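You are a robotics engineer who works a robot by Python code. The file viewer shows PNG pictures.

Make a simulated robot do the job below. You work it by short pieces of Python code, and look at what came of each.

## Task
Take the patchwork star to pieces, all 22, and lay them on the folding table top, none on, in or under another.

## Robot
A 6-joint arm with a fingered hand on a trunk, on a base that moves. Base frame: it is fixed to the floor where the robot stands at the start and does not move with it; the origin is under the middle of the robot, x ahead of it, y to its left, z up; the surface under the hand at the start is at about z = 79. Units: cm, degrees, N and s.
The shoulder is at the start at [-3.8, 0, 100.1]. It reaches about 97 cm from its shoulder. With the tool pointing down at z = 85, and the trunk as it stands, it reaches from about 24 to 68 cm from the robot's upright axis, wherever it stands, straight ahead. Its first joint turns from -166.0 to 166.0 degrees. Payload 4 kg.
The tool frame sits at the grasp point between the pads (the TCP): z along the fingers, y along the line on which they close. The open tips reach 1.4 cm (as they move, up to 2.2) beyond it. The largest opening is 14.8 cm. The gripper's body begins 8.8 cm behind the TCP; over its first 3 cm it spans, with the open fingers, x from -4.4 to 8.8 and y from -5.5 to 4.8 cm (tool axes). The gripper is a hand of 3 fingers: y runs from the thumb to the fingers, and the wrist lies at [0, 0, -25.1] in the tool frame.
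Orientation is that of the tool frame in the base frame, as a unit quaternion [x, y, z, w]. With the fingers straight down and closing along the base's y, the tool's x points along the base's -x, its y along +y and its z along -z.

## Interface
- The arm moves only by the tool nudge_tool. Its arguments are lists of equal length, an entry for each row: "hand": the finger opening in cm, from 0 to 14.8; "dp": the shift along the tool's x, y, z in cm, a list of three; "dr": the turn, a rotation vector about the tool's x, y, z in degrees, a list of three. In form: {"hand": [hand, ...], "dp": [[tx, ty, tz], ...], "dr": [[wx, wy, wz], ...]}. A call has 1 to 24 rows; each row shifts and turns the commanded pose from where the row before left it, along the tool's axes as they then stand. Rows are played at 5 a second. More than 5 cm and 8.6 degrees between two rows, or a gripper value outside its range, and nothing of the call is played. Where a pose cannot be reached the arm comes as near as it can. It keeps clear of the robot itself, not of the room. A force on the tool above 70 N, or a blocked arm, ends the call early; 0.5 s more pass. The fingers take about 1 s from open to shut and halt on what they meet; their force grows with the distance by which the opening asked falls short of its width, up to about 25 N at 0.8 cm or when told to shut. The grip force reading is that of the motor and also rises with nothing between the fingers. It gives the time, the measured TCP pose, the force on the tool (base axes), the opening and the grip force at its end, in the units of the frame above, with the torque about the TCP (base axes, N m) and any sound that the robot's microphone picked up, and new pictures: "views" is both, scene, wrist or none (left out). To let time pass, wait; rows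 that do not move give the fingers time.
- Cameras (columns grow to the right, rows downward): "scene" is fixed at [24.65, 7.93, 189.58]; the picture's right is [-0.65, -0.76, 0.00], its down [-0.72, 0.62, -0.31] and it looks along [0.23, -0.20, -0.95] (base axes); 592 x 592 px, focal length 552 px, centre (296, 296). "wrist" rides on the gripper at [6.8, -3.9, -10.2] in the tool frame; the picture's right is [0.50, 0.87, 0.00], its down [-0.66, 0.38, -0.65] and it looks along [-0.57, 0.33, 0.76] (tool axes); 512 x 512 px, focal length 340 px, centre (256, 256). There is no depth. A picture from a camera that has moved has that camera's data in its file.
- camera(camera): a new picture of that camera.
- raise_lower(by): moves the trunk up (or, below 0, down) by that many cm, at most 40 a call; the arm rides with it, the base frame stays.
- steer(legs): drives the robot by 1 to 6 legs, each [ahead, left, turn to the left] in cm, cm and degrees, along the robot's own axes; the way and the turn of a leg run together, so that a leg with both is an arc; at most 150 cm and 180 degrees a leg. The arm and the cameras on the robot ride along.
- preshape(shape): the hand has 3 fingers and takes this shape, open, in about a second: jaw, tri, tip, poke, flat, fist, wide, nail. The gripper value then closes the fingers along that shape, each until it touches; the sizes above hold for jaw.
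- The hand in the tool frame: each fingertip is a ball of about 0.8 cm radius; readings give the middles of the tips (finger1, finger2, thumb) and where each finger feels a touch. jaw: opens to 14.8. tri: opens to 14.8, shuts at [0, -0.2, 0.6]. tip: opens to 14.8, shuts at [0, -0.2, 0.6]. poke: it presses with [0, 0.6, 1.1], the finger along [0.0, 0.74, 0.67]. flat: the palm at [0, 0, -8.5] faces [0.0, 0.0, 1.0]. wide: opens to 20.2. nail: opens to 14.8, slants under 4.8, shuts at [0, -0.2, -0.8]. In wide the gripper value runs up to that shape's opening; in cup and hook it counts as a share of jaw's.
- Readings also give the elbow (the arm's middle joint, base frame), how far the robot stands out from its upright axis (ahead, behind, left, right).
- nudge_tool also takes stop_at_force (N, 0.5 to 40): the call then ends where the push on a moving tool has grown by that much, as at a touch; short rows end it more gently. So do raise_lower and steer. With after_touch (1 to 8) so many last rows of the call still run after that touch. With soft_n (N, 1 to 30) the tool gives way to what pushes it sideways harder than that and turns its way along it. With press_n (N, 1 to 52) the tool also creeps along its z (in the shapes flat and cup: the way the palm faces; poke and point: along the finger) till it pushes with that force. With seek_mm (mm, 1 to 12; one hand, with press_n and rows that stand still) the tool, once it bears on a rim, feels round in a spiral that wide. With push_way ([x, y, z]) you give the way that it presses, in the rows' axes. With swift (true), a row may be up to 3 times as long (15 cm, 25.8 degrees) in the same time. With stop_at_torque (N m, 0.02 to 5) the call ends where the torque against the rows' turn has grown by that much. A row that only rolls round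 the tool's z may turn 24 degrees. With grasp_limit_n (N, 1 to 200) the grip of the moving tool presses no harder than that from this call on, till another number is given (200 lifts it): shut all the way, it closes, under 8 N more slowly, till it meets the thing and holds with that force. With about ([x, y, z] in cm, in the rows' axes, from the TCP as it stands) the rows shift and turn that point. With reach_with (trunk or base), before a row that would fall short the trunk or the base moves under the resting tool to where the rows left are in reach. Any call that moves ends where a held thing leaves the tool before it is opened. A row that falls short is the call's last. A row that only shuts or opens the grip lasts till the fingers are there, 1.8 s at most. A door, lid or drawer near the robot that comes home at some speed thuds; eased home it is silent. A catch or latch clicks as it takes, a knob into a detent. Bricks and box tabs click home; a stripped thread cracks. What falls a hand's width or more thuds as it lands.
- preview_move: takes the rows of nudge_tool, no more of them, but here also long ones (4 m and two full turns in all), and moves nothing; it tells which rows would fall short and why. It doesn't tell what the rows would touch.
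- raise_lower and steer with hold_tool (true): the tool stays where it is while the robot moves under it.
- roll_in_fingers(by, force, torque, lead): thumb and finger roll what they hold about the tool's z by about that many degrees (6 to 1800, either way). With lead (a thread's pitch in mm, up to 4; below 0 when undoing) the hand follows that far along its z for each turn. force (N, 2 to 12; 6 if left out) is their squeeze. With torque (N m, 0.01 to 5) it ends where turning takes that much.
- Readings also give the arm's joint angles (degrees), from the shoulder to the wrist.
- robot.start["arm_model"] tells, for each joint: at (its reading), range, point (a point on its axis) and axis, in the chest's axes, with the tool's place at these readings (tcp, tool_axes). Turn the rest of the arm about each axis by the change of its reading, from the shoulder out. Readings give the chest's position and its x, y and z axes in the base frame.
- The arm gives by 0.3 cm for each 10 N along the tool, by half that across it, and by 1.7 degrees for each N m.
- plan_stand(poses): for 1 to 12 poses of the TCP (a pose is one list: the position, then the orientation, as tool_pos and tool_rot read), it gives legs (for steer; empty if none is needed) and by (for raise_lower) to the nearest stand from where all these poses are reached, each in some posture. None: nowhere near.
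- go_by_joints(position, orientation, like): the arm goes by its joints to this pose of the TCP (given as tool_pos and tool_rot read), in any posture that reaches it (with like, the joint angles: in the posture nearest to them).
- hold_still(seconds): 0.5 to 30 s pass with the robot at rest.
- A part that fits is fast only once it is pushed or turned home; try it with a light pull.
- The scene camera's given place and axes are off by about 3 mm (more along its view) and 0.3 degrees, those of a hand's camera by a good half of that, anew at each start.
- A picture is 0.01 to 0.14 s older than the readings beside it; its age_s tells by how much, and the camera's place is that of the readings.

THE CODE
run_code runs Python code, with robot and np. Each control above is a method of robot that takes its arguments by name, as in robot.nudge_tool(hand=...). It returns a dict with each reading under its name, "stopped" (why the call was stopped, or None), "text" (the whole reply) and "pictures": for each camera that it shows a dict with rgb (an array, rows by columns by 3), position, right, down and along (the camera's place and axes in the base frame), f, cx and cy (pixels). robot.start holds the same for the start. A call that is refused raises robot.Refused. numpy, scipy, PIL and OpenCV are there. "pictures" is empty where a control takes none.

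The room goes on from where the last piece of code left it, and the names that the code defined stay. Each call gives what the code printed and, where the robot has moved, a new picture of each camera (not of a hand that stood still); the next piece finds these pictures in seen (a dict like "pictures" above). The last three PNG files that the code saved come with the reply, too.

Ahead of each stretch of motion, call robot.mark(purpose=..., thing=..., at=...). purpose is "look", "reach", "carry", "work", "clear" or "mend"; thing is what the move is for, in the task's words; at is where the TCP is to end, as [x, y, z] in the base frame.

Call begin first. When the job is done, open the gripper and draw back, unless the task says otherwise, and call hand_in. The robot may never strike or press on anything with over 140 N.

Request:
begin()

```text
The code runs in /workdir/runs/start0.
t: 0.0
tool_pos: [43.7, -24.94, 105.65]
tool_rot: [0.001, 1.0, 0.0, 0.0]
ft_force: [1.1, -0.2, 0.1]
wrist_torque: [-0.01, 0.01, 0.0]
grip_width: 14.82
grasp_force: 0.1
shape: jaw
fingertips: [[7.11, 4.1, 0.61], [-7.1, 4.15, 0.6], [0.01, -8.02, 0.58]]
joint angles: [31.5, 14.4, 0.0, 75.2, 6.0, 80.8, -122.0]
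elbow: [13.99, -6.63, 132.25]
trunk travel left (down, up): [-15.0, 16.7]
robot x, y, heading: [-0.02, 0.25, -0.1]
stands out: [51.9, 31.6, 34.8, 33.9]
chest position: [-6.7, 0.06, 100.62]
chest axes: [[0.9806, 0.0, -0.196], [0.0, 1.0, 0.0], [0.196, 0.0, 0.9806]]
at 0 s; pictures: scene, wrist
```

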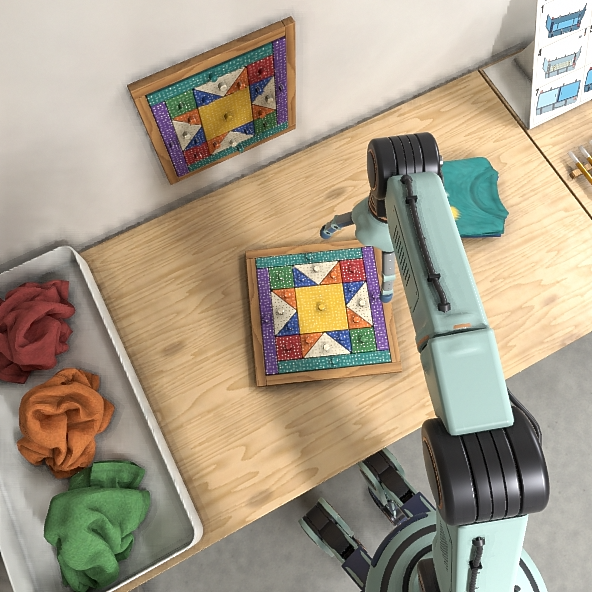

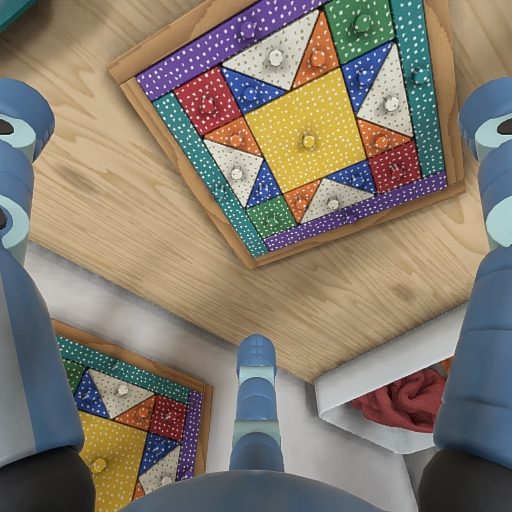

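```python
import numpy as np, cv2
from PIL import Image
s=robot.start
print({k:v for k,v in s.items() if k not in('pictures','text')})
for k,p in s['pictures'].items():
    print(k,{a:b for a,b in p.items() if a!='rgb'})
sc=s['pictures']['scene']; wr=s['pictures']['wrist']
Image.fromarray(sc['rgb']).crop((230,220,420,410)).resize((1140,1140),Image.LANCZOS).save('a.png')
Image.fromarray(wr['rgb']).crop((100,0,480,280)).resize((1520,1120),Image.LANCZOS).save('b.png')
Image.fromarray(sc['rgb']).resize((1184,1184),Image.LANCZOS).save('c.png')
```

```text
{'stopped': None, 't': 0.0, 'tool_pos': [43.7, -24.94, 105.65], 'tool_rot': [0.001, 1.0, 0.0, 0.0], 'ft_force': [1.1, -0.2, 0.1], 'wrist_torque': [-0.01, 0.01, 0.0], 'grip_width': 14.82, 'grasp_force': 0.1, 'shape': 'jaw', 'fingertips': [[7.11, 4.1, 0.61], [-7.1, 4.15, 0.6], [0.01, -8.02, 0.58]], 'joint angles': [31.5, 14.4, 0.0, 75.2, 6.0, 80.8, -122.0], 'elbow': [13.99, -6.63, 132.25], 'trunk travel left (down, up)': [-15.0, 16.7], 'robot x, y, heading': [-0.02, 0.25, -0.1], 'stands out': [51.9, 31.6, 34.8, 33.9], 'chest position': [-6.7, 0.06, 100.62], 'chest axes': [[0.9806, 0.0, -0.196], [0.0, 1.0, 0.0], [0.196, 0.0, 0.9806]], 'arm_model': {'at': [31.53, 14.39, 0.0, 75.2, 5.97, 80.77, -122.0], 'range': [[-164.0, 164.0], [-84.0, 118.0], [0.0, 0.0], [2.0, 147.0], [-164.0, 164.0], [-115.0, 115.0], [-172.0, 172.0]], 'point': [[3.0, 0.0, -16.75], [3.0, 0.0, 0.0], [5.38, -1.46, 10.88], [14.07, -6.79, 35.32], [23.47, -12.56, 39.2], [43.5, -24.85, 39.37], [44.88, -24.85, 32.51]], 'axis': [[0.0, 0.0, -1.0], [0.523, 0.8523, 0.0], [0.0, 0.0, 0.0], [0.523, 0.8523, 0.0], [0.8523, -0.523, 0.0071], [0.5195, 0.8481, 0.1041], [0.1964, 0.0, -0.9805]], 'slides': [False, False, False, False, False, False, False], 'tcp': [48.43, -24.85, 14.79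], 'tool_axes': [[-0.9805, 0.0, -0.1964], [0.0, 1.0, 0.0], [0.1964, 0.0, -0.9805]]}}
scene {'position': array([ 24.65,   7.93, 189.58]), 'right': array([-0.6495, -0.7603,  0.    ]), 'down': array([-0.7236,  0.6182, -0.307 ]), 'along': array([ 0.2334, -0.1994, -0.9517]), 'f': 552.0, 'cx': 296.0, 'cy': 296.0, 'age_s': 0.053}
wrist {'position': array([ 36.89, -28.71, 115.84]), 'right': array([-5.009e-01,  8.655e-01,  8.000e-04]), 'down': array([0.6555, 0.3788, 0.6533]), 'along': array([ 0.5651,  0.3278, -0.7571]), 'f': 340.3, 'cx': 256.0, 'cy': 256.0, 'age_s': 0.032}
at 0 s; pictures: a.png, b.png, c.png
```

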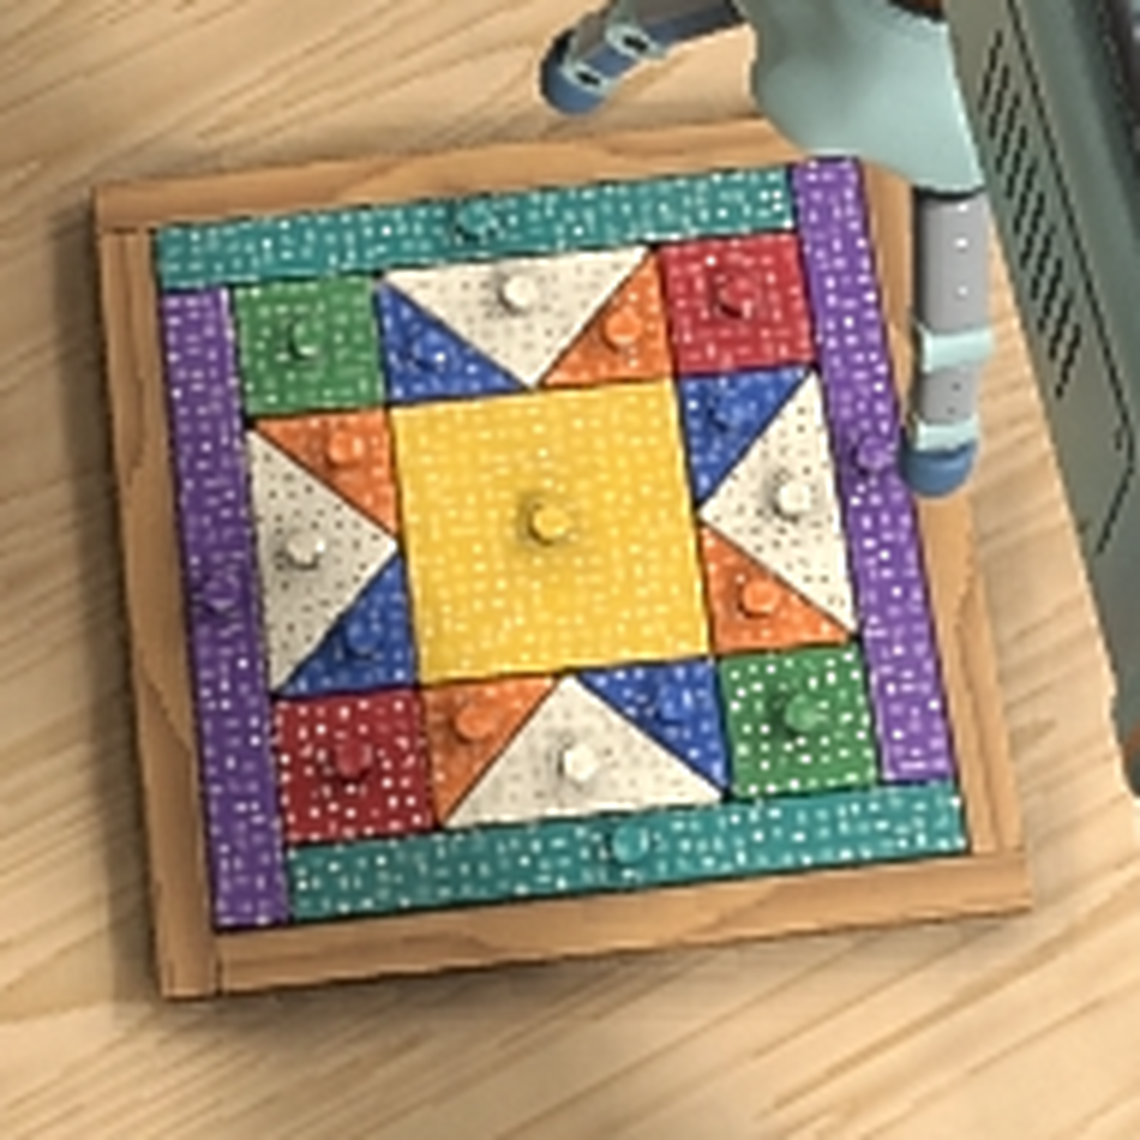

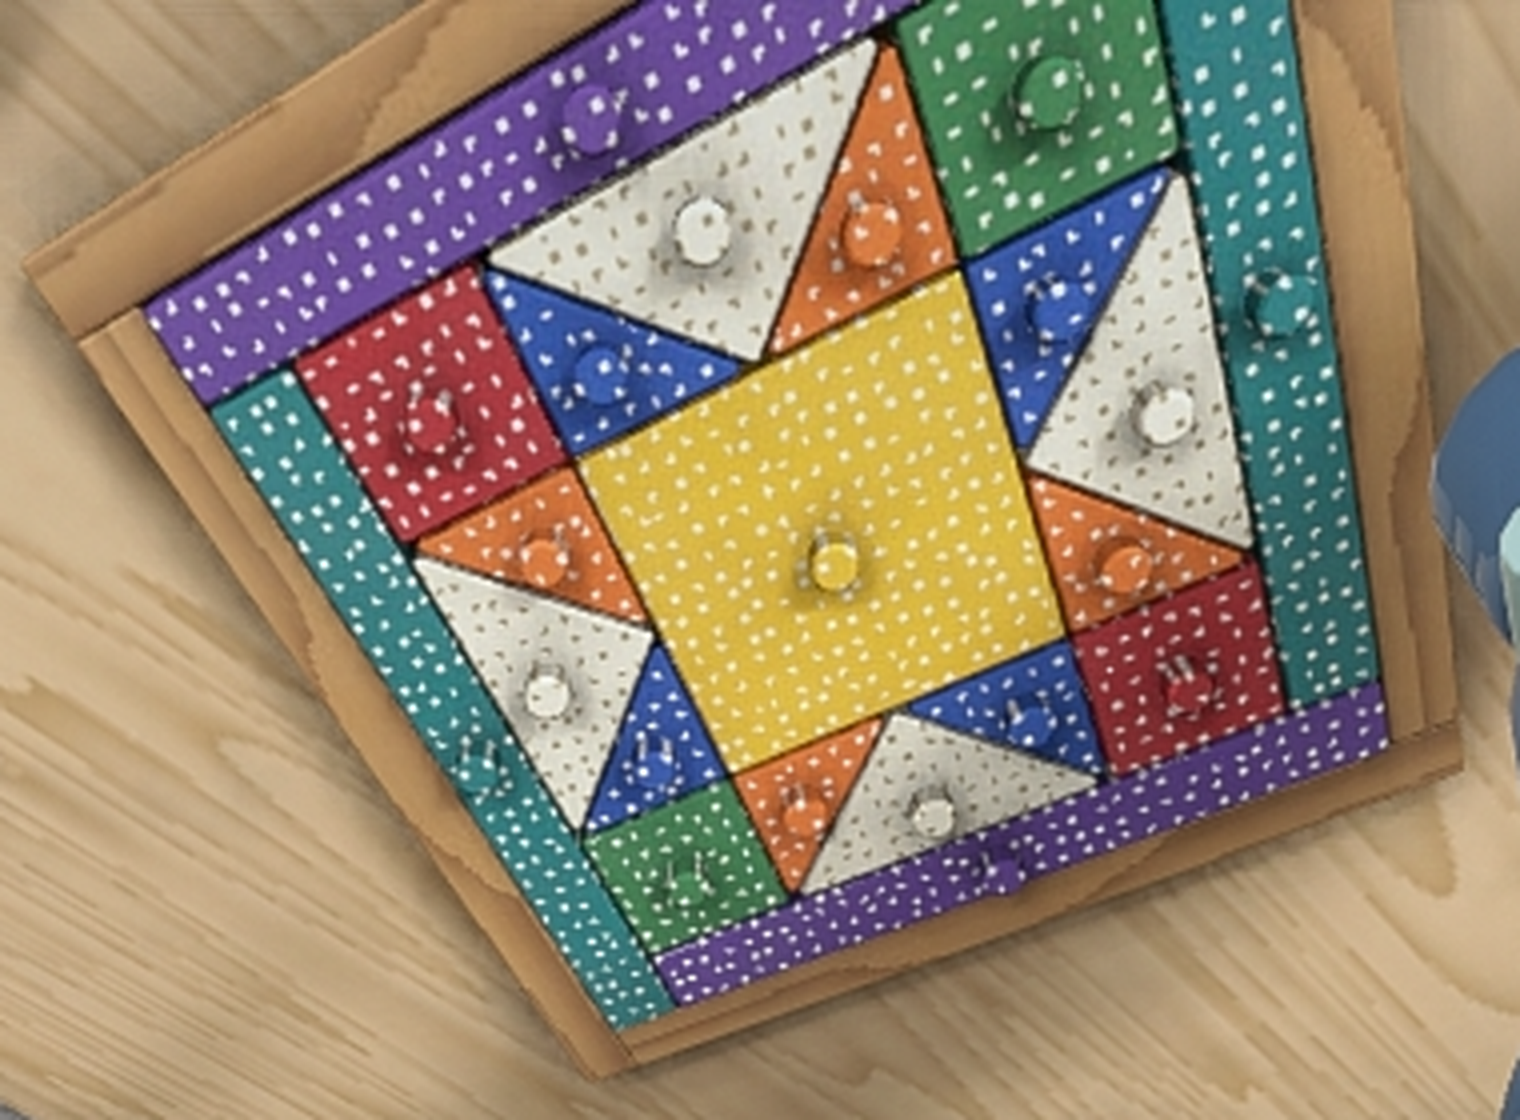

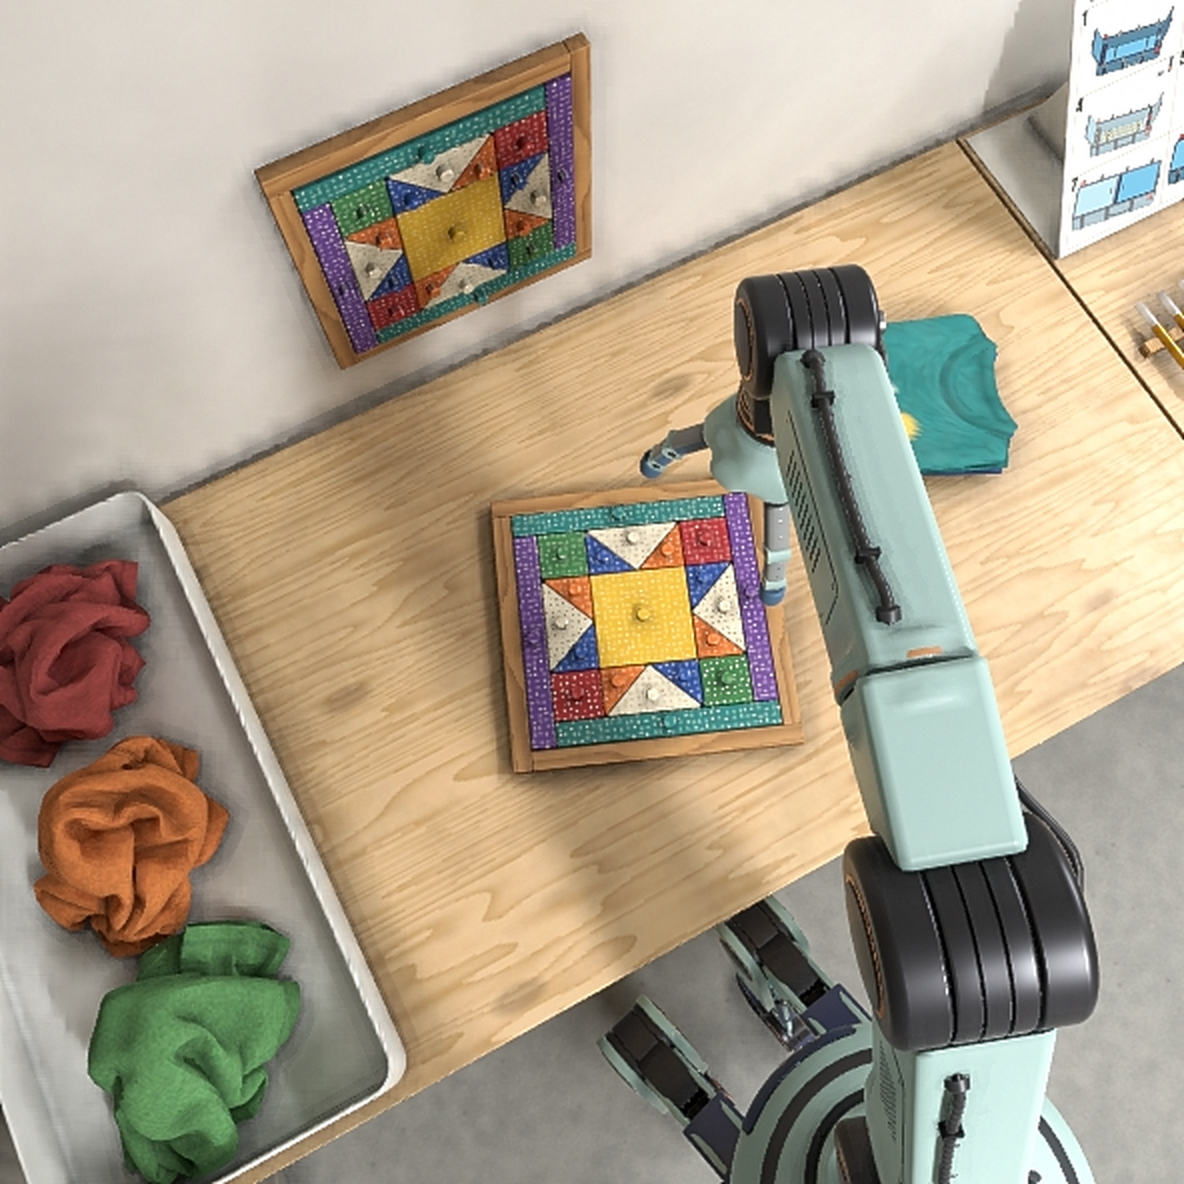

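```python
def ray(c,u,v):
    d=c['along']+c['right']*(u-c['cx'])/c['f']+c['down']*(v-c['cy'])/c['f']
    return d/np.linalg.norm(d)
def onz(c,u,v,z):
    d=ray(c,u,v); return c['position']+d*(z-c['position'][2])/d[2]
def proj(c,P):
    P=np.asarray(P,float)-c['position']
    z=P@c['along']; return np.stack([c['cx']+c['f']*(P@c['right'])/z,c['cy']+c['f']*(P@c['down'])/z],-1)
def tri(obs):
    A=np.zeros((3,3));b=np.zeros(3)
    for c,u,v in obs:
        d=ray(c,u,v);M=np.eye(3)-np.outer(d,d);A+=M;b+=M@c['position']
    P=np.linalg.solve(A,b)
    return P,[np.linalg.norm(np.cross(P-c['position'],ray(c,u,v))) for c,u,v in obs]
def ortho(c,z,x0,x1,y0,y1,ppc,grid=5):
    # up = +x, left = +y
    H=int((x1-x0)*ppc);W=int((y1-y0)*ppc)
    X=x1-(np.arange(H)+.5)/ppc;Y=y1-(np.arange(W)+.5)/ppc
    P=np.stack([np.repeat(X[:,None],W,1),np.repeat(Y[None],H,0),np.full((H,W),z)],-1)
    uv=(proj(c,P)-0.5).astype(np.float32)
    im=cv2.remap(c['rgb'],uv[...,0],uv[...,1],cv2.INTER_CUBIC)
    if grid:
        ov=im.copy()
        for x in np.arange(np.ceil(x0/grid)*grid,x1,grid):
            r=int((x1-x)*ppc);cv2.line(ov,(0,r),(W,r),(0,0,0),1);cv2.putText(im,'%g'%x,(2,r-2),0,.45,(0,0,255),1);cv2.putText(ov,'%g'%x,(2,r-2),0,.45,(0,0,255),1)
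        for y in np.arange(np.ceil(y0/grid)*grid,y1,grid):
            r=int((y1-y)*ppc);cv2.line(ov,(r,0),(r,H),(0,0,0),1);cv2.putText(im,'%g'%y,(r+2,12),0,.45,(0,0,255),1);cv2.putText(ov,'%g'%y,(r+2,12),0,.45,(0,0,255),1)
        im=cv2.addWeighted(im,.7,ov,.3,0)
    return im
A=lambda x,y:(sc,230+x/6,220+y/6)
B=lambda x,y:(wr,100+x/4,y/4)
pairs={'Yknob':((548,522),(835,567)),'Wtop':((519,293),(547,695)),'Wright':((793,496),(702,230)),'Wbot':((580,763),(1166,415)),'Wleft':((304,550),(932,817)),
'Yc TL':((390,407),(730,775)),'Yc TR':((674,376),(577,460)),'Yc BR':((712,655),(962,267)),'Yc BL':((420,688),(1068,637)),
'frTL':((95,187),(597,1079)),'frBL':((165,997),(1463,768)),'inBL':((217,932),(1391,742)),'inTL':((155,228),(617,1030)),'inTR':((860,157),(141,305))}
for k,(a,b) in pairs.items():
    P,e=tri([A(*a),B(*b)]);print(k,P.round(2),np.round(e,2))
Image.fromarray(ortho(sc,79,5,95,-75,65,10)).save('a.png')
Image.fromarray(ortho(wr,80,25,75,-35,15,24)).save('b.png')
```

```text
Yknob [ 46.06 -17.06  81.87] [0.13 0.13]
Wtop [ 52.87 -21.76  82.01] [0.1 0.1]
Wright [ 41.37 -24.03  81.72] [0.14 0.14]
Wbot [ 39.12 -12.35  81.68] [0.13 0.13]
Wleft [ 50.73 -10.16  81.77] [0.16 0.16]
Yc TL [ 52.82 -15.81  81.21] [0.11 0.11]
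Yc TR [ 47.23 -23.97  81.37] [0.08 0.08]
Yc BR [ 39.13 -18.37  80.87] [0.14 0.14]
Yc BL [ 44.69 -10.12  80.96] [0.17 0.17]
frTL [ 65.73 -13.17  80.93] [0.1 0.1]
frBL [42.18  2.99 80.54] [0.06 0.06]
inBL [42.66  0.33 80.68] [0.02 0.02]
inTL [ 63.12 -13.79  81.2 ] [0.02 0.02]
inTR [ 48.84 -34.11  82.36] [0.1 0.1]
at 0 s; pictures: a.png, b.png
```

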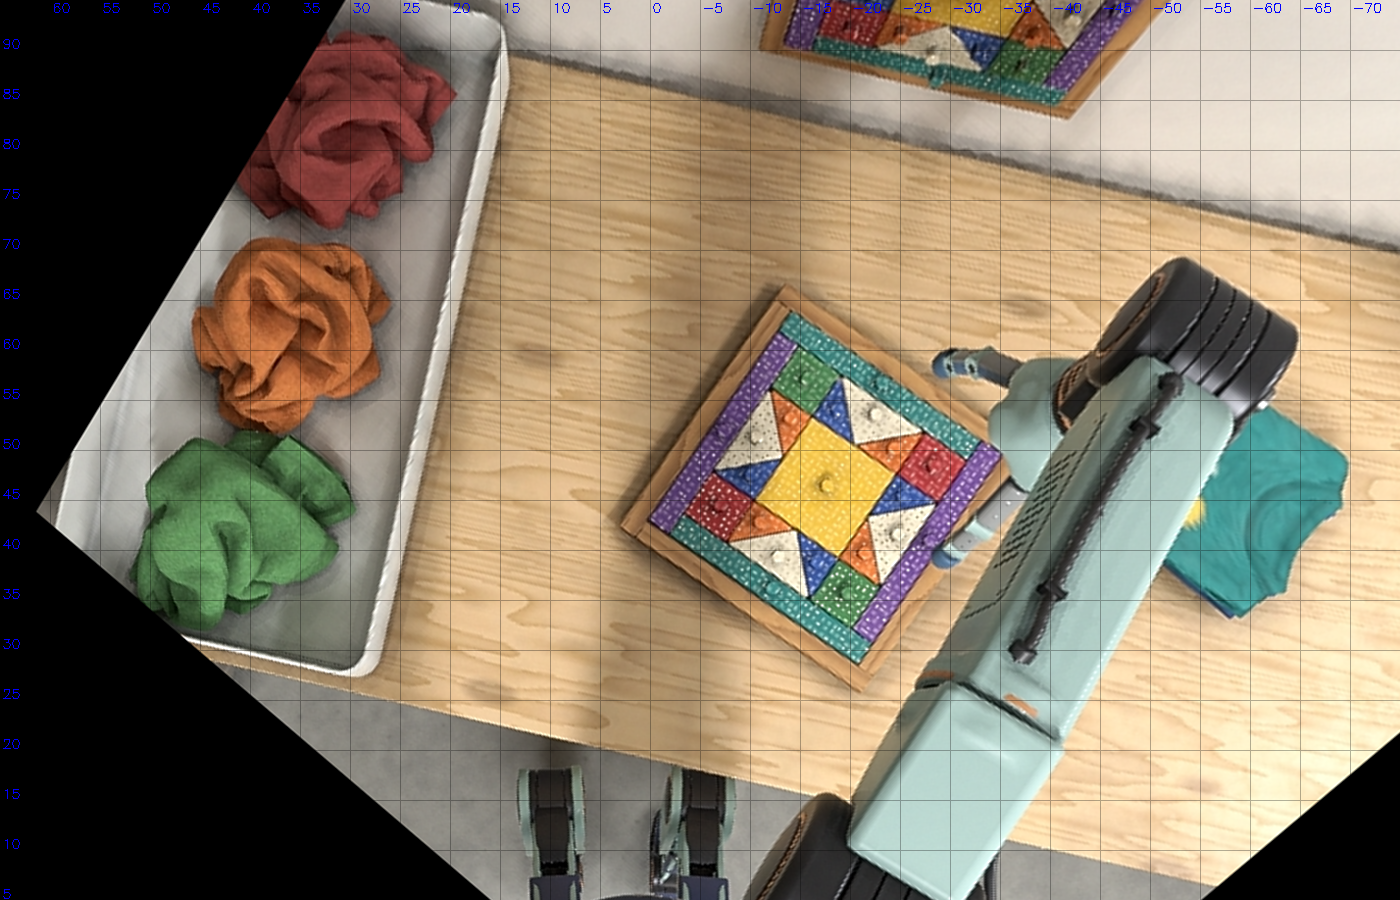

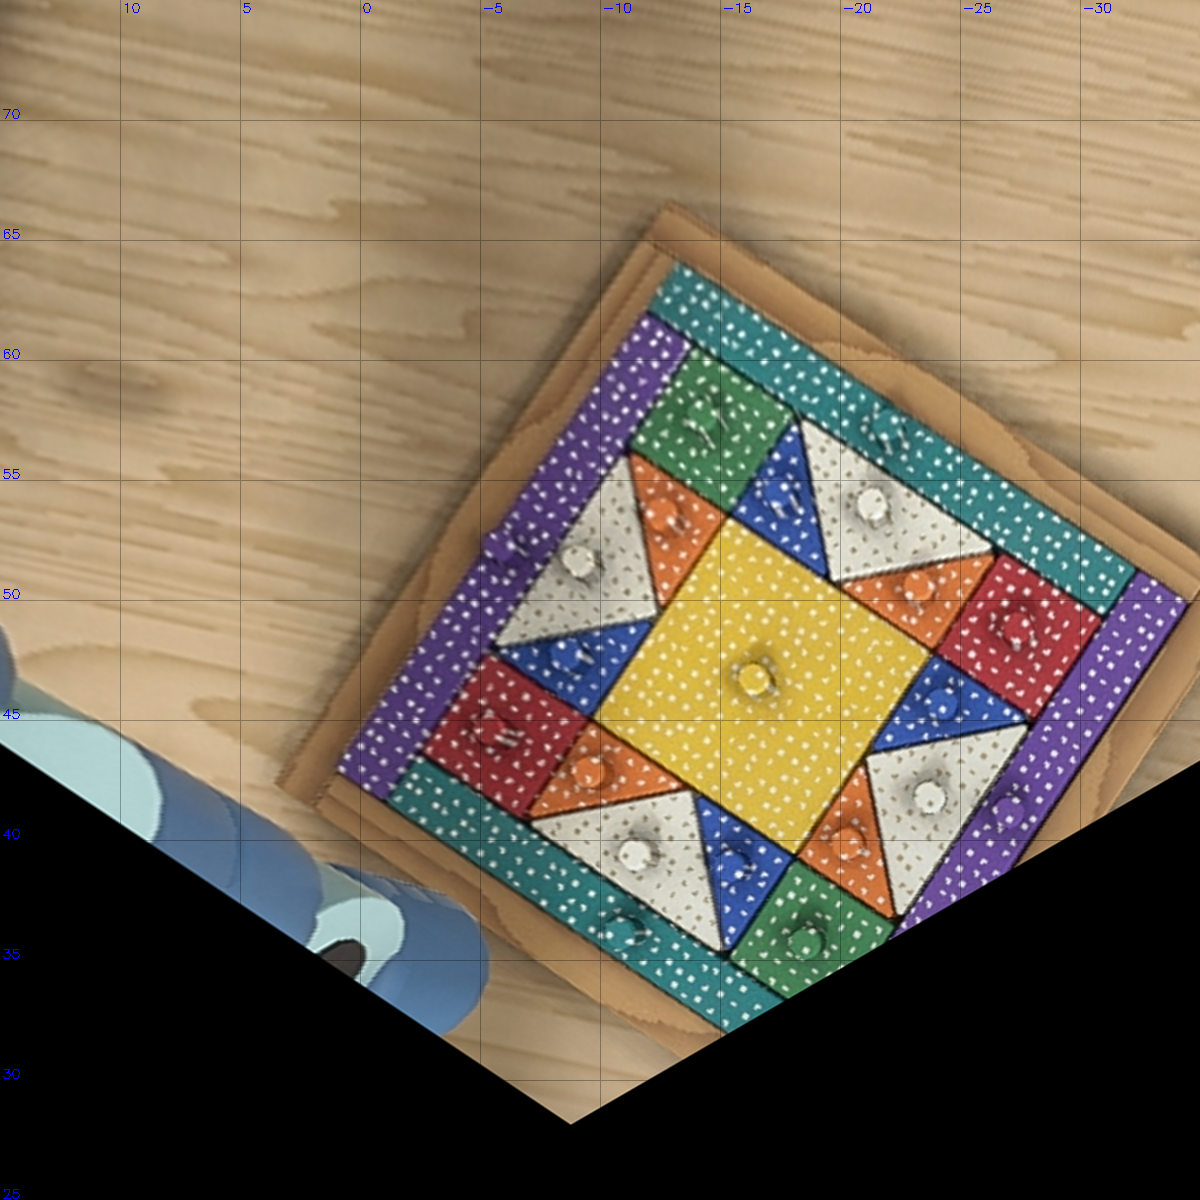

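```python
from scipy.spatial.transform import Rotation as Rot
R0=np.diag([-1.,1.,-1.])
def Rt(yaw): return Rot.from_euler('z',yaw,degrees=True).as_matrix()@R0
def yaw_of(q):
    M=Rot.from_quat(q).as_matrix()@R0.T
    return np.degrees(np.arctan2(M[1,0],M[0,0]))
last=s
def rows(wps,frm=None):
    frm=frm or last
    p=np.array(frm['tool_pos'],float);R=Rot.from_quat(frm['tool_rot']).as_matrix()
    H,DP,DR=[],[],[]
    for q,yaw,h in wps:
        q=np.array(q,float);Rn=Rt(yaw)
        DP.append((R.T@(q-p)).round(4).tolist());DR.append(np.degrees(Rot.from_matrix(R.T@Rn).as_rotvec()).round(4).tolist());H.append(float(h))
        p,R=q,Rn
    return dict(hand=H,dp=DP,dr=DR)
def show(r):
    print({k:r.get(k) for k in('t','stopped','tool_pos','ft_force','grip_width','grasp_force','fingertips')},'yaw %.1f'%yaw_of(r['tool_rot']))
def go(wps,**kw):
    global last
    last=robot.nudge_tool(**rows(wps),**kw);show(last);return last
def line(p1,y1,h0,h1,n):
    p0=np.array(last['tool_pos']);y0=yaw_of(last['tool_rot']);out=[]
    for i in range(1,n+1):
        t=i/n;e=.5*t+.5*(3*t*t-2*t**3)
        out.append((p0+(np.array(p1)-p0)*e,y0+(y1-y0)*e,h0+(h1-h0)*t))
    return out
robot.mark(purpose='reach',thing='yellow centre square of the patchwork star',at=[46.1,-17.0,82.5])
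r=go(line([46.1,-17.0,89],0,14.8,3.2,7),views='both')
print(r['text'])
w1=r['pictures']['wrist']
Image.fromarray(w1['rgb']).resize((1536,1536),Image.LANCZOS).save('a.png')
```

```text
{'t': 1.9, 'stopped': None, 'tool_pos': [45.93, -16.76, 88.82], 'ft_force': [0.0, -0.2, -0.1], 'grip_width': 4.47, 'grasp_force': 0.5, 'fingertips': [[2.28, 1.22, 0.59], [-2.28, 1.32, 0.62], [0.0, -3.59, 0.63]]} yaw -0.1
t: 1.9
tool_pos: [45.93, -16.76, 88.82]
tool_rot: [0.001, 1.0, 0.0, 0.0]
ft_force: [0.0, -0.2, -0.1]
wrist_torque: [0.01, 0.0, 0.0]
grip_width: 4.47
grasp_force: 0.5
shape: jaw
fingertips: [[2.28, 1.22, 0.59], [-2.28, 1.32, 0.62], [0.0, -3.59, 0.63]]
joint angles: [19.9, 19.4, 0.0, 94.8, 4.6, 55.2, -112.2]
elbow: [17.83, -5.49, 130.67]
joints allow a turn about the tool's z of: [280.0, -60.0]
trunk travel left (down, up): [-15.0, 16.7]
robot x, y, heading: [-0.02, 0.25, -0.1]
stands out: [52.3, 31.6, 34.8, 26.0]
chest position: [-6.7, 0.06, 100.62]
chest axes: [[0.9806, 0.0, -0.1961], [0.0, 1.0, 0.0], [0.1961, 0.0, 0.9806]]
at 2 s; pictures: scene, wrist, a.png
```

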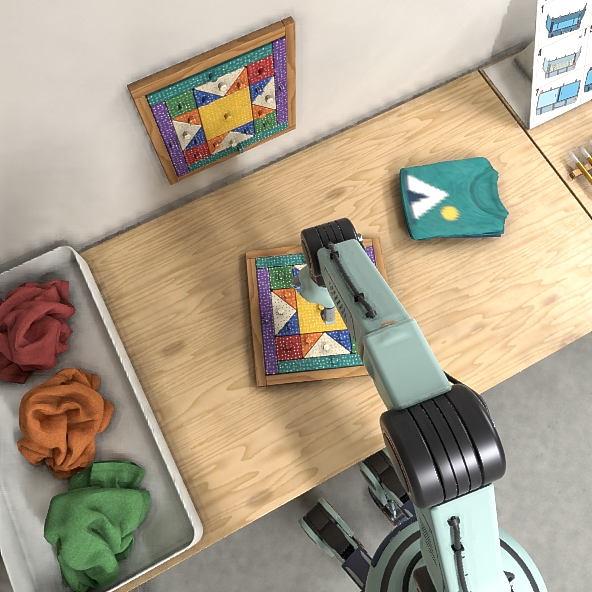

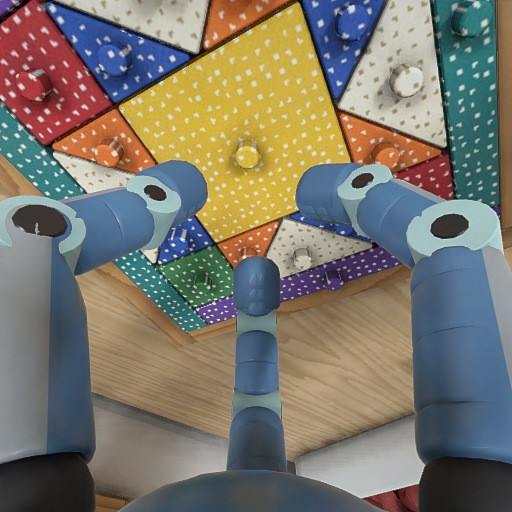

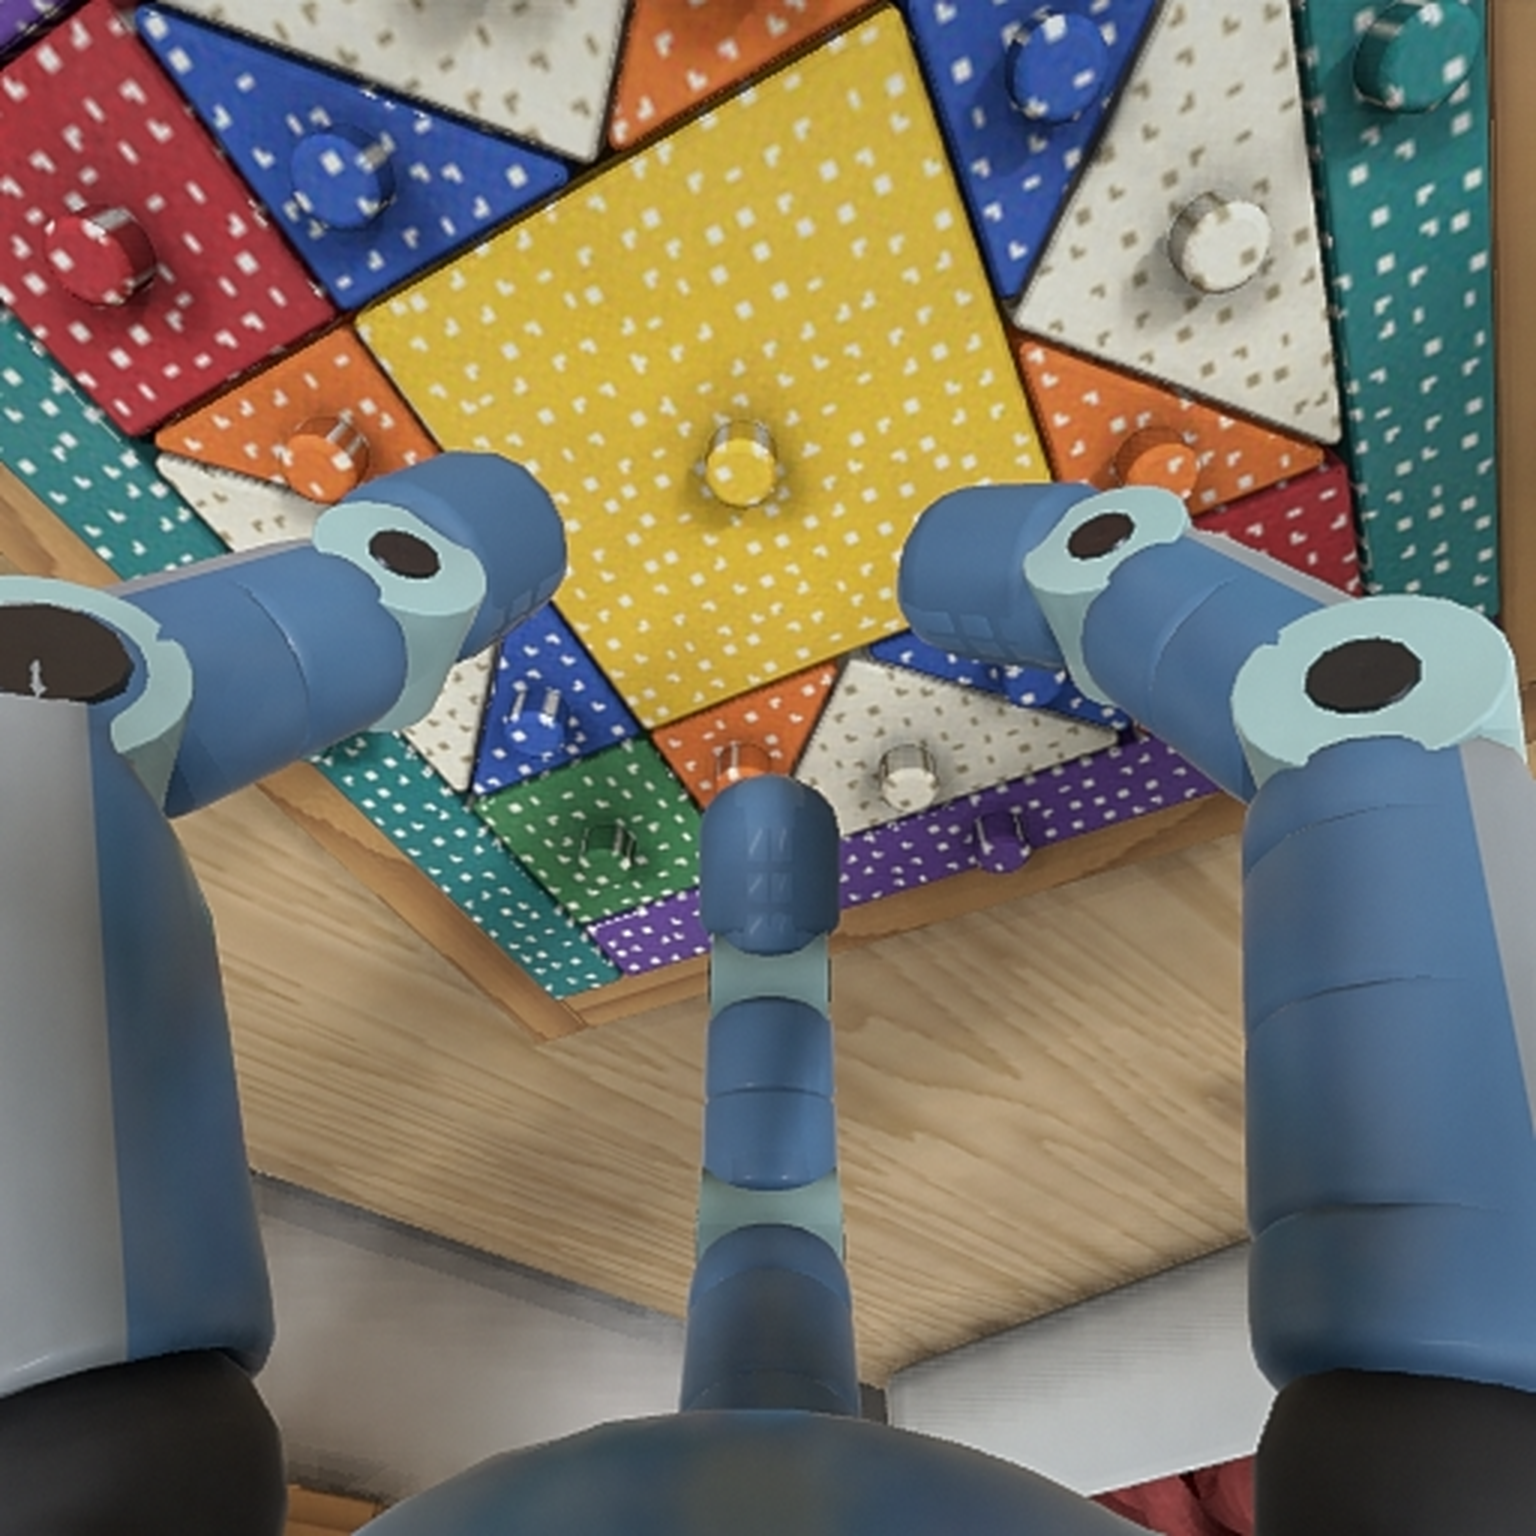

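```python
r=robot.camera(camera='wrist');print(r['text'])
w2=r['pictures']['wrist'];print({a:b for a,b in w2.items() if a!='rgb'});print({a:b for a,b in w1.items() if a!='rgb'})
sc1=seen['scene']
Image.fromarray(ortho(sc1,79,5,95,-75,65,10)).save('a.png')
Image.fromarray(w2['rgb']).crop((0,0,512,360)).resize((1536,1080),Image.LANCZOS).save('b.png')
```

```text
taken
{'position': array([ 39.3 , -20.66,  99.1 ]), 'right': array([-0.4992,  0.8664, -0.0015]), 'down': array([0.6554, 0.3788, 0.6534]), 'along': array([ 0.5667,  0.3252, -0.757 ]), 'f': 340.3, 'cx': 256.0, 'cy': 256.0, 'age_s': 0.028}
{'position': array([ 39.31, -20.65,  99.08]), 'right': array([-0.4993,  0.8664, -0.0014]), 'down': array([0.6559, 0.379 , 0.6528]), 'along': array([ 0.5661,  0.325 , -0.7575]), 'f': 340.3, 'cx': 256.0, 'cy': 256.0, 'age_s': 0.028}
at 2 s; pictures: a.png, b.png
```

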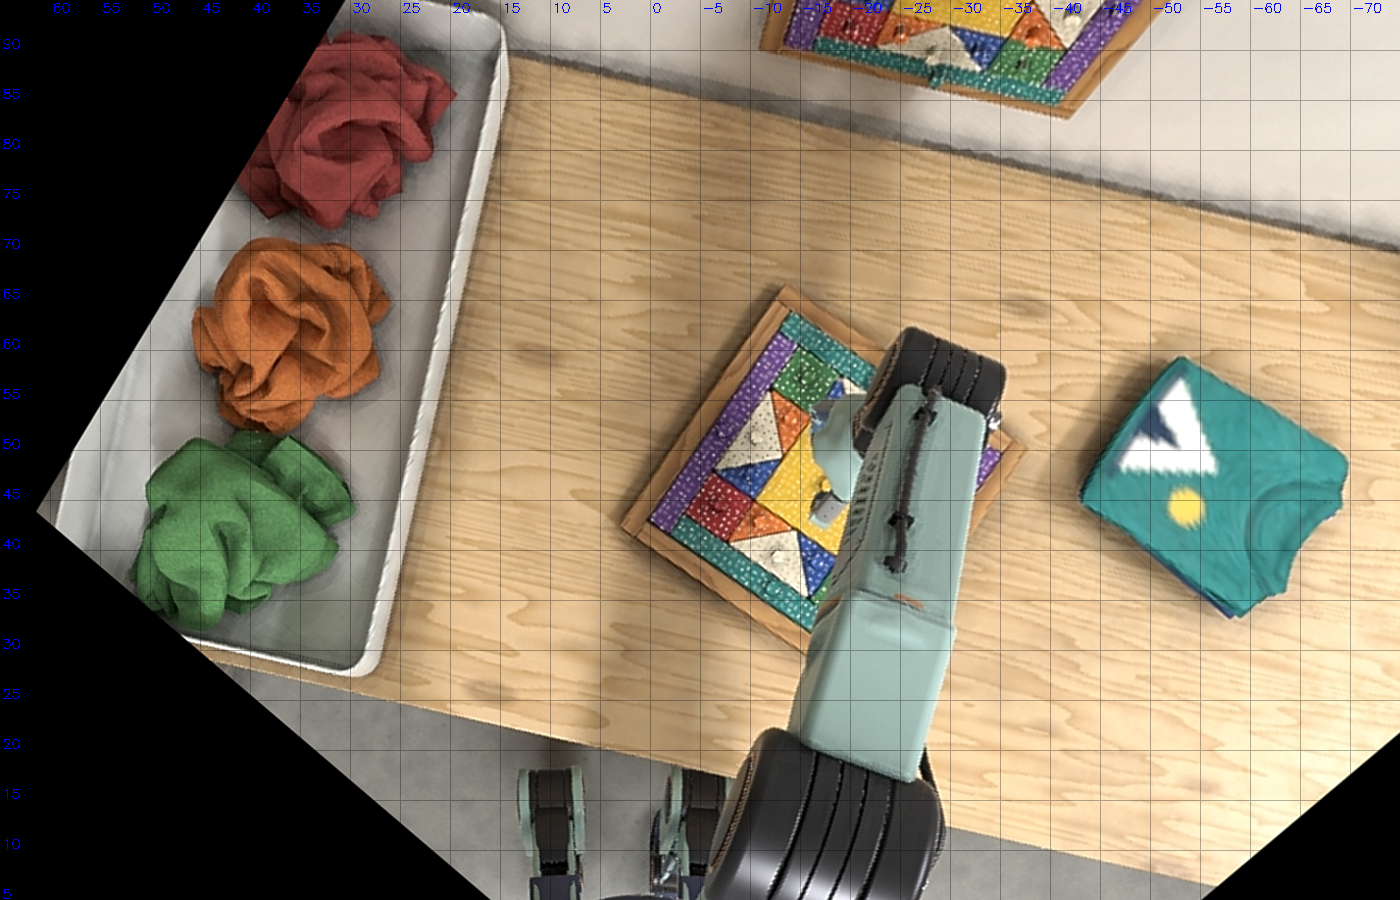

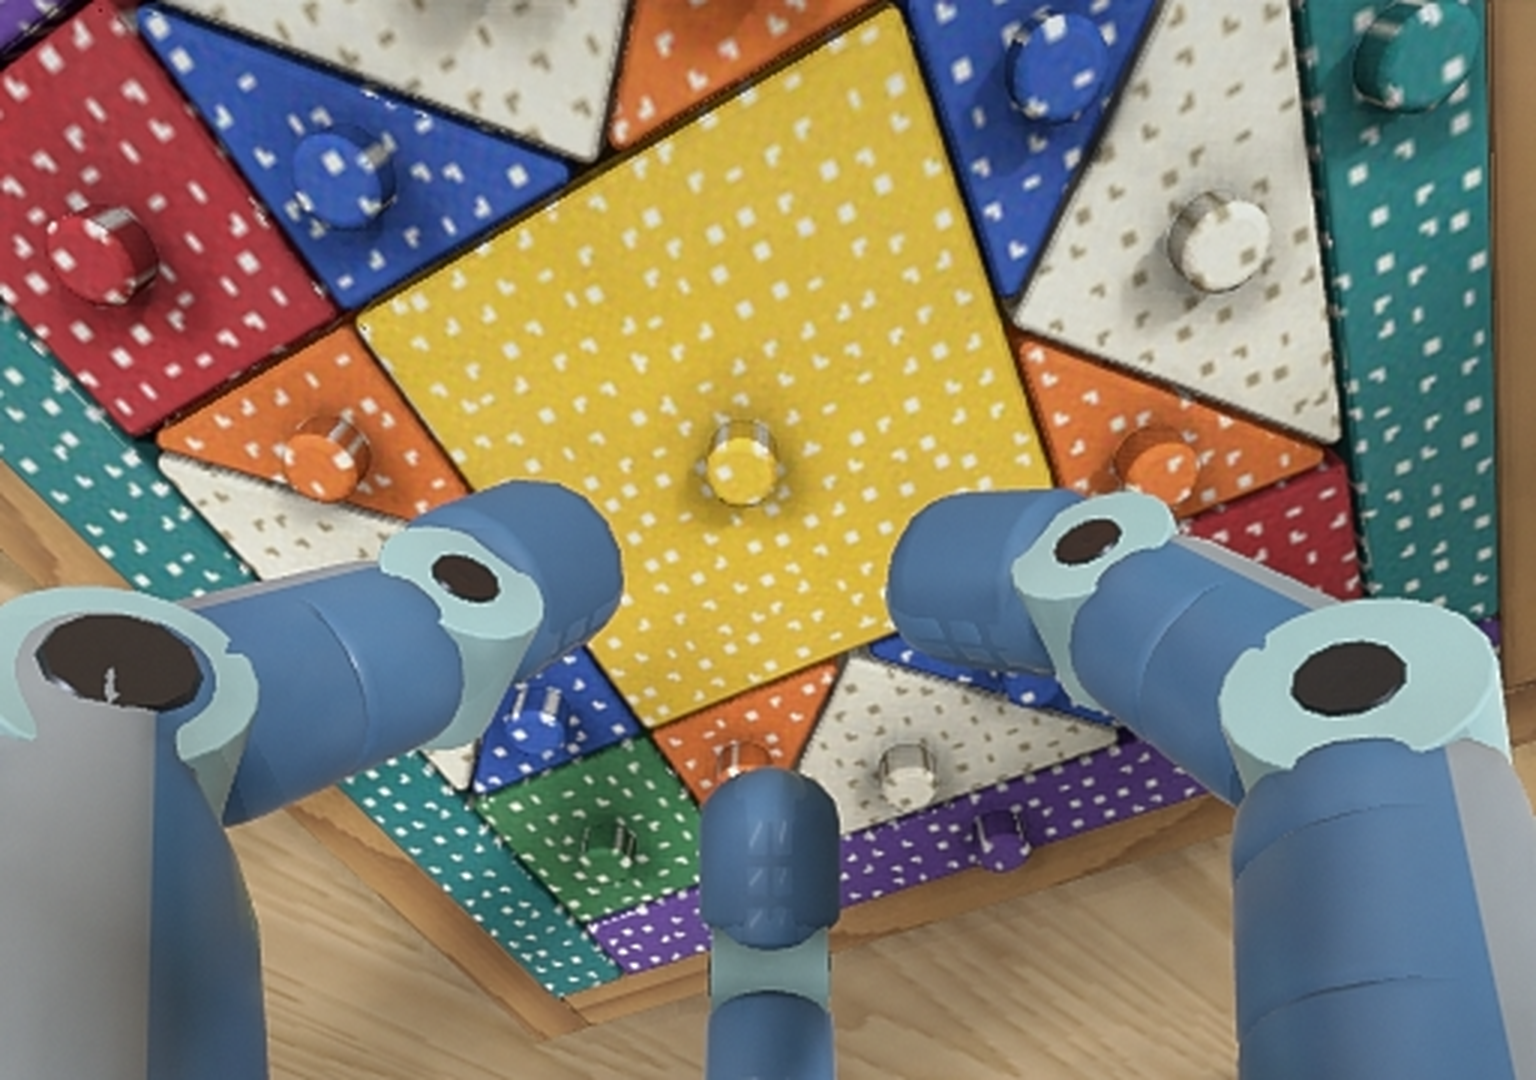

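```python
from scipy.optimize import least_squares
C=lambda x,y:(w2,x/3,y/3)
# junctions in units of grid: (a,b): obs
J={(1,-1):[B(577,460),C(352,318)],(1,1):[B(730,775),C(648,731)],(-1,-1):[B(962,267)],(-1,1):[B(1068,637)],
(2,-1):[B(412,552),C(150,447)],(2,1):[B(582,837),C(472,798)],(-2,1):[B(1256,556),C(1340,448)],(-2,-1):[B(1178,163)],
(1,-2):[B(480,260)],(-1,-2):[B(886,32)],(1,2):[B(796,897)],(-1,2):[B(1108,777),C(1130,738)],
(0,-1):[B(762,362),C(598,165)],(-1,0):[B(1024,466),C(1012,312)],(1,0):[B(657,632)],(0,1):[B(888,712),C(842,655)],
(2,-2):[B(292,365)],(-2,2):[B(1288,708)],(2,2):[B(652,957),C(585,925)]}
K={'Y':[B(835,567),C(743,472)],'Wb':[B(1168,415),C(1225,245)],'Wl':[B(932,818),C(908,787)],'Ot':[B(543,565),C(322,467)],'Br':[B(600,377),C(338,180)],'Rtr':[B(428,425),C(92,260)],'Bb':[B(1060,310),C(1060,72)],'Tb':[B(1285,305),C(1425,55)],'Gtl':[B(686,890),C(603,857)],'Pl':[B(1003,877),C(1003,848)],'Bt':[B(655,770),C(535,725)],'Ob':[B(1126,570),C(1163,472)]}
for k,o in list(J.items())+list(K.items()):
    if len(o)>1:
        P,e=tri(o);print(k,P.round(2),np.round(e,2))
def T(p,a,b,z):
    t=np.radians(p[2]);return np.array([p[0]+a*np.cos(t)-b*np.sin(t),p[1]+a*np.sin(t)+b*np.cos(t),z])
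def res(p):
    out=[]
    for (a,b),o in J.items():
        for c,u,v in o: out+=list(proj(c,T(p,a*p[4],b*p[4],p[3]))-[u,v])
    return np.array(out)
f=least_squares(res,[46,-17,-35,80.8,5]);pf=f.x;print(pf,np.std(f.fun))
def toab(P,p=None):
    p=pf if p is None else p
    t=np.radians(p[2]);d=np.array(P[:2])-p[:2];return np.array([d[0]*np.cos(t)+d[1]*np.sin(t),-d[0]*np.sin(t)+d[1]*np.cos(t)])
for h in (0.8,1.0,1.2,1.4):
    print(h,{k:toab(onz(*o[1],pf[3]+h)).round(2).tolist() for k,o in K.items()})
Image.fromarray(w2['rgb']).crop((215,120,285,190)).resize((840,840),Image.BICUBIC).save('a.png')
Image.fromarray(w2['rgb']).crop((270,230,360,300)).resize((1080,840),Image.BICUBIC).save('b.png')
```

```text
(1, -1) [ 47.34 -23.97  81.5 ] [0.07 0.07]
(1, 1) [ 52.74 -15.99  81.66] [0.01 0.01]
(2, -1) [ 51.48 -26.54  81.39] [0.03 0.03]
(2, 1) [ 56.8  -18.61  81.45] [0.01 0.01]
(-2, 1) [40.99 -5.99 78.66] [0.04 0.04]
(-1, 2) [47.21 -7.15 82.36] [0.13 0.13]
(0, -1) [ 43.21 -21.33  81.66] [0.1 0.1]
(-1, 0) [ 41.55 -15.38  83.84] [0. 0.]
(0, 1) [ 48.71 -13.53  82.09] [0.03 0.03]
(2, 2) [ 59.61 -14.52  81.51] [0.03 0.03]
Y [ 45.98 -17.34  82.77] [0.04 0.04]
Wb [ 39.44 -10.86  78.59] [0.05 0.05]
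Wl [ 50.55 -10.68  82.68] [0.03 0.03]
Ot [ 49.74 -23.59  82.3 ] [0.03 0.03]
Br [ 45.21 -24.52  82.2 ] [0.05 0.05]
Rtr [ 48.18 -27.51  82.18] [0.06 0.06]
Bb [ 38.89 -15.85  80.91] [0.08 0.08]
Tb [ 36.11 -11.35  80.88] [0.03 0.03]
Gtl [ 56.46 -15.27  82.11] [0.1 0.1]
Pl [51.34 -7.31 82.18] [0.07 0.07]
Bt [ 53.27 -18.23  82.38] [0.06 0.06]
Ob [ 42.59 -10.6   81.86] [0.07 0.07]
[ 46.10172557 -17.21884737 -33.91974611  81.38332024   4.86764355] 1.3907471303917902
0.8 {'Y': [0.11, 0.11], 'Wb': [-8.11, 0.08], 'Wl': [0.18, 8.32], 'Ot': [6.67, -3.21], 'Br': [3.38, -6.52], 'Rtr': [7.51, -7.34], 'Bb': [-6.46, -3.16], 'Tb': [-10.98, -1.15], 'Gtl': [7.47, 7.23], 'Pl': [-1.13, 11.09], 'Bt': [6.62, 3.21], 'Ob': [-6.49, 3.34]}
1.0 {'Y': [0.06, 0.03], 'Wb': [-8.06, 0.0], 'Wl': [0.13, 8.14], 'Ot': [6.54, -3.25], 'Br': [3.29, -6.52], 'Rtr': [7.37, -7.33], 'Bb': [-6.43, -3.2], 'Tb': [-10.9, -1.22], 'Gtl': [7.33, 7.07], 'Pl': [-1.16, 10.88], 'Bt': [6.5, 3.09], 'Ob': [-6.46, 3.22]}
1.2 {'Y': [0.02, -0.05], 'Wb': [-8.01, -0.08], 'Wl': [0.09, 7.96], 'Ot': [6.42, -3.29], 'Br': [3.21, -6.52], 'Rtr': [7.24, -7.32], 'Bb': [-6.4, -3.24], 'Tb': [-10.81, -1.28], 'Gtl': [7.2, 6.9], 'Pl': [-1.19, 10.68], 'Bt': [6.38, 2.97], 'Ob': [-6.43, 3.1]}
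1.4 {'Y': [-0.03, -0.13], 'Wb': [-7.96, -0.16], 'Wl': [0.04, 7.78], 'Ot': [6.3, -3.33], 'Br': [3.12, -6.52], 'Rtr': [7.11, -7.31], 'Bb': [-6.36, -3.28], 'Tb': [-10.73, -1.35], 'Gtl': [7.07, 6.74], 'Pl': [-1.22, 10.47], 'Bt': [6.26, 2.86], 'Ob': [-6.39, 2.99]}
at 2 s; pictures: a.png, b.png
```

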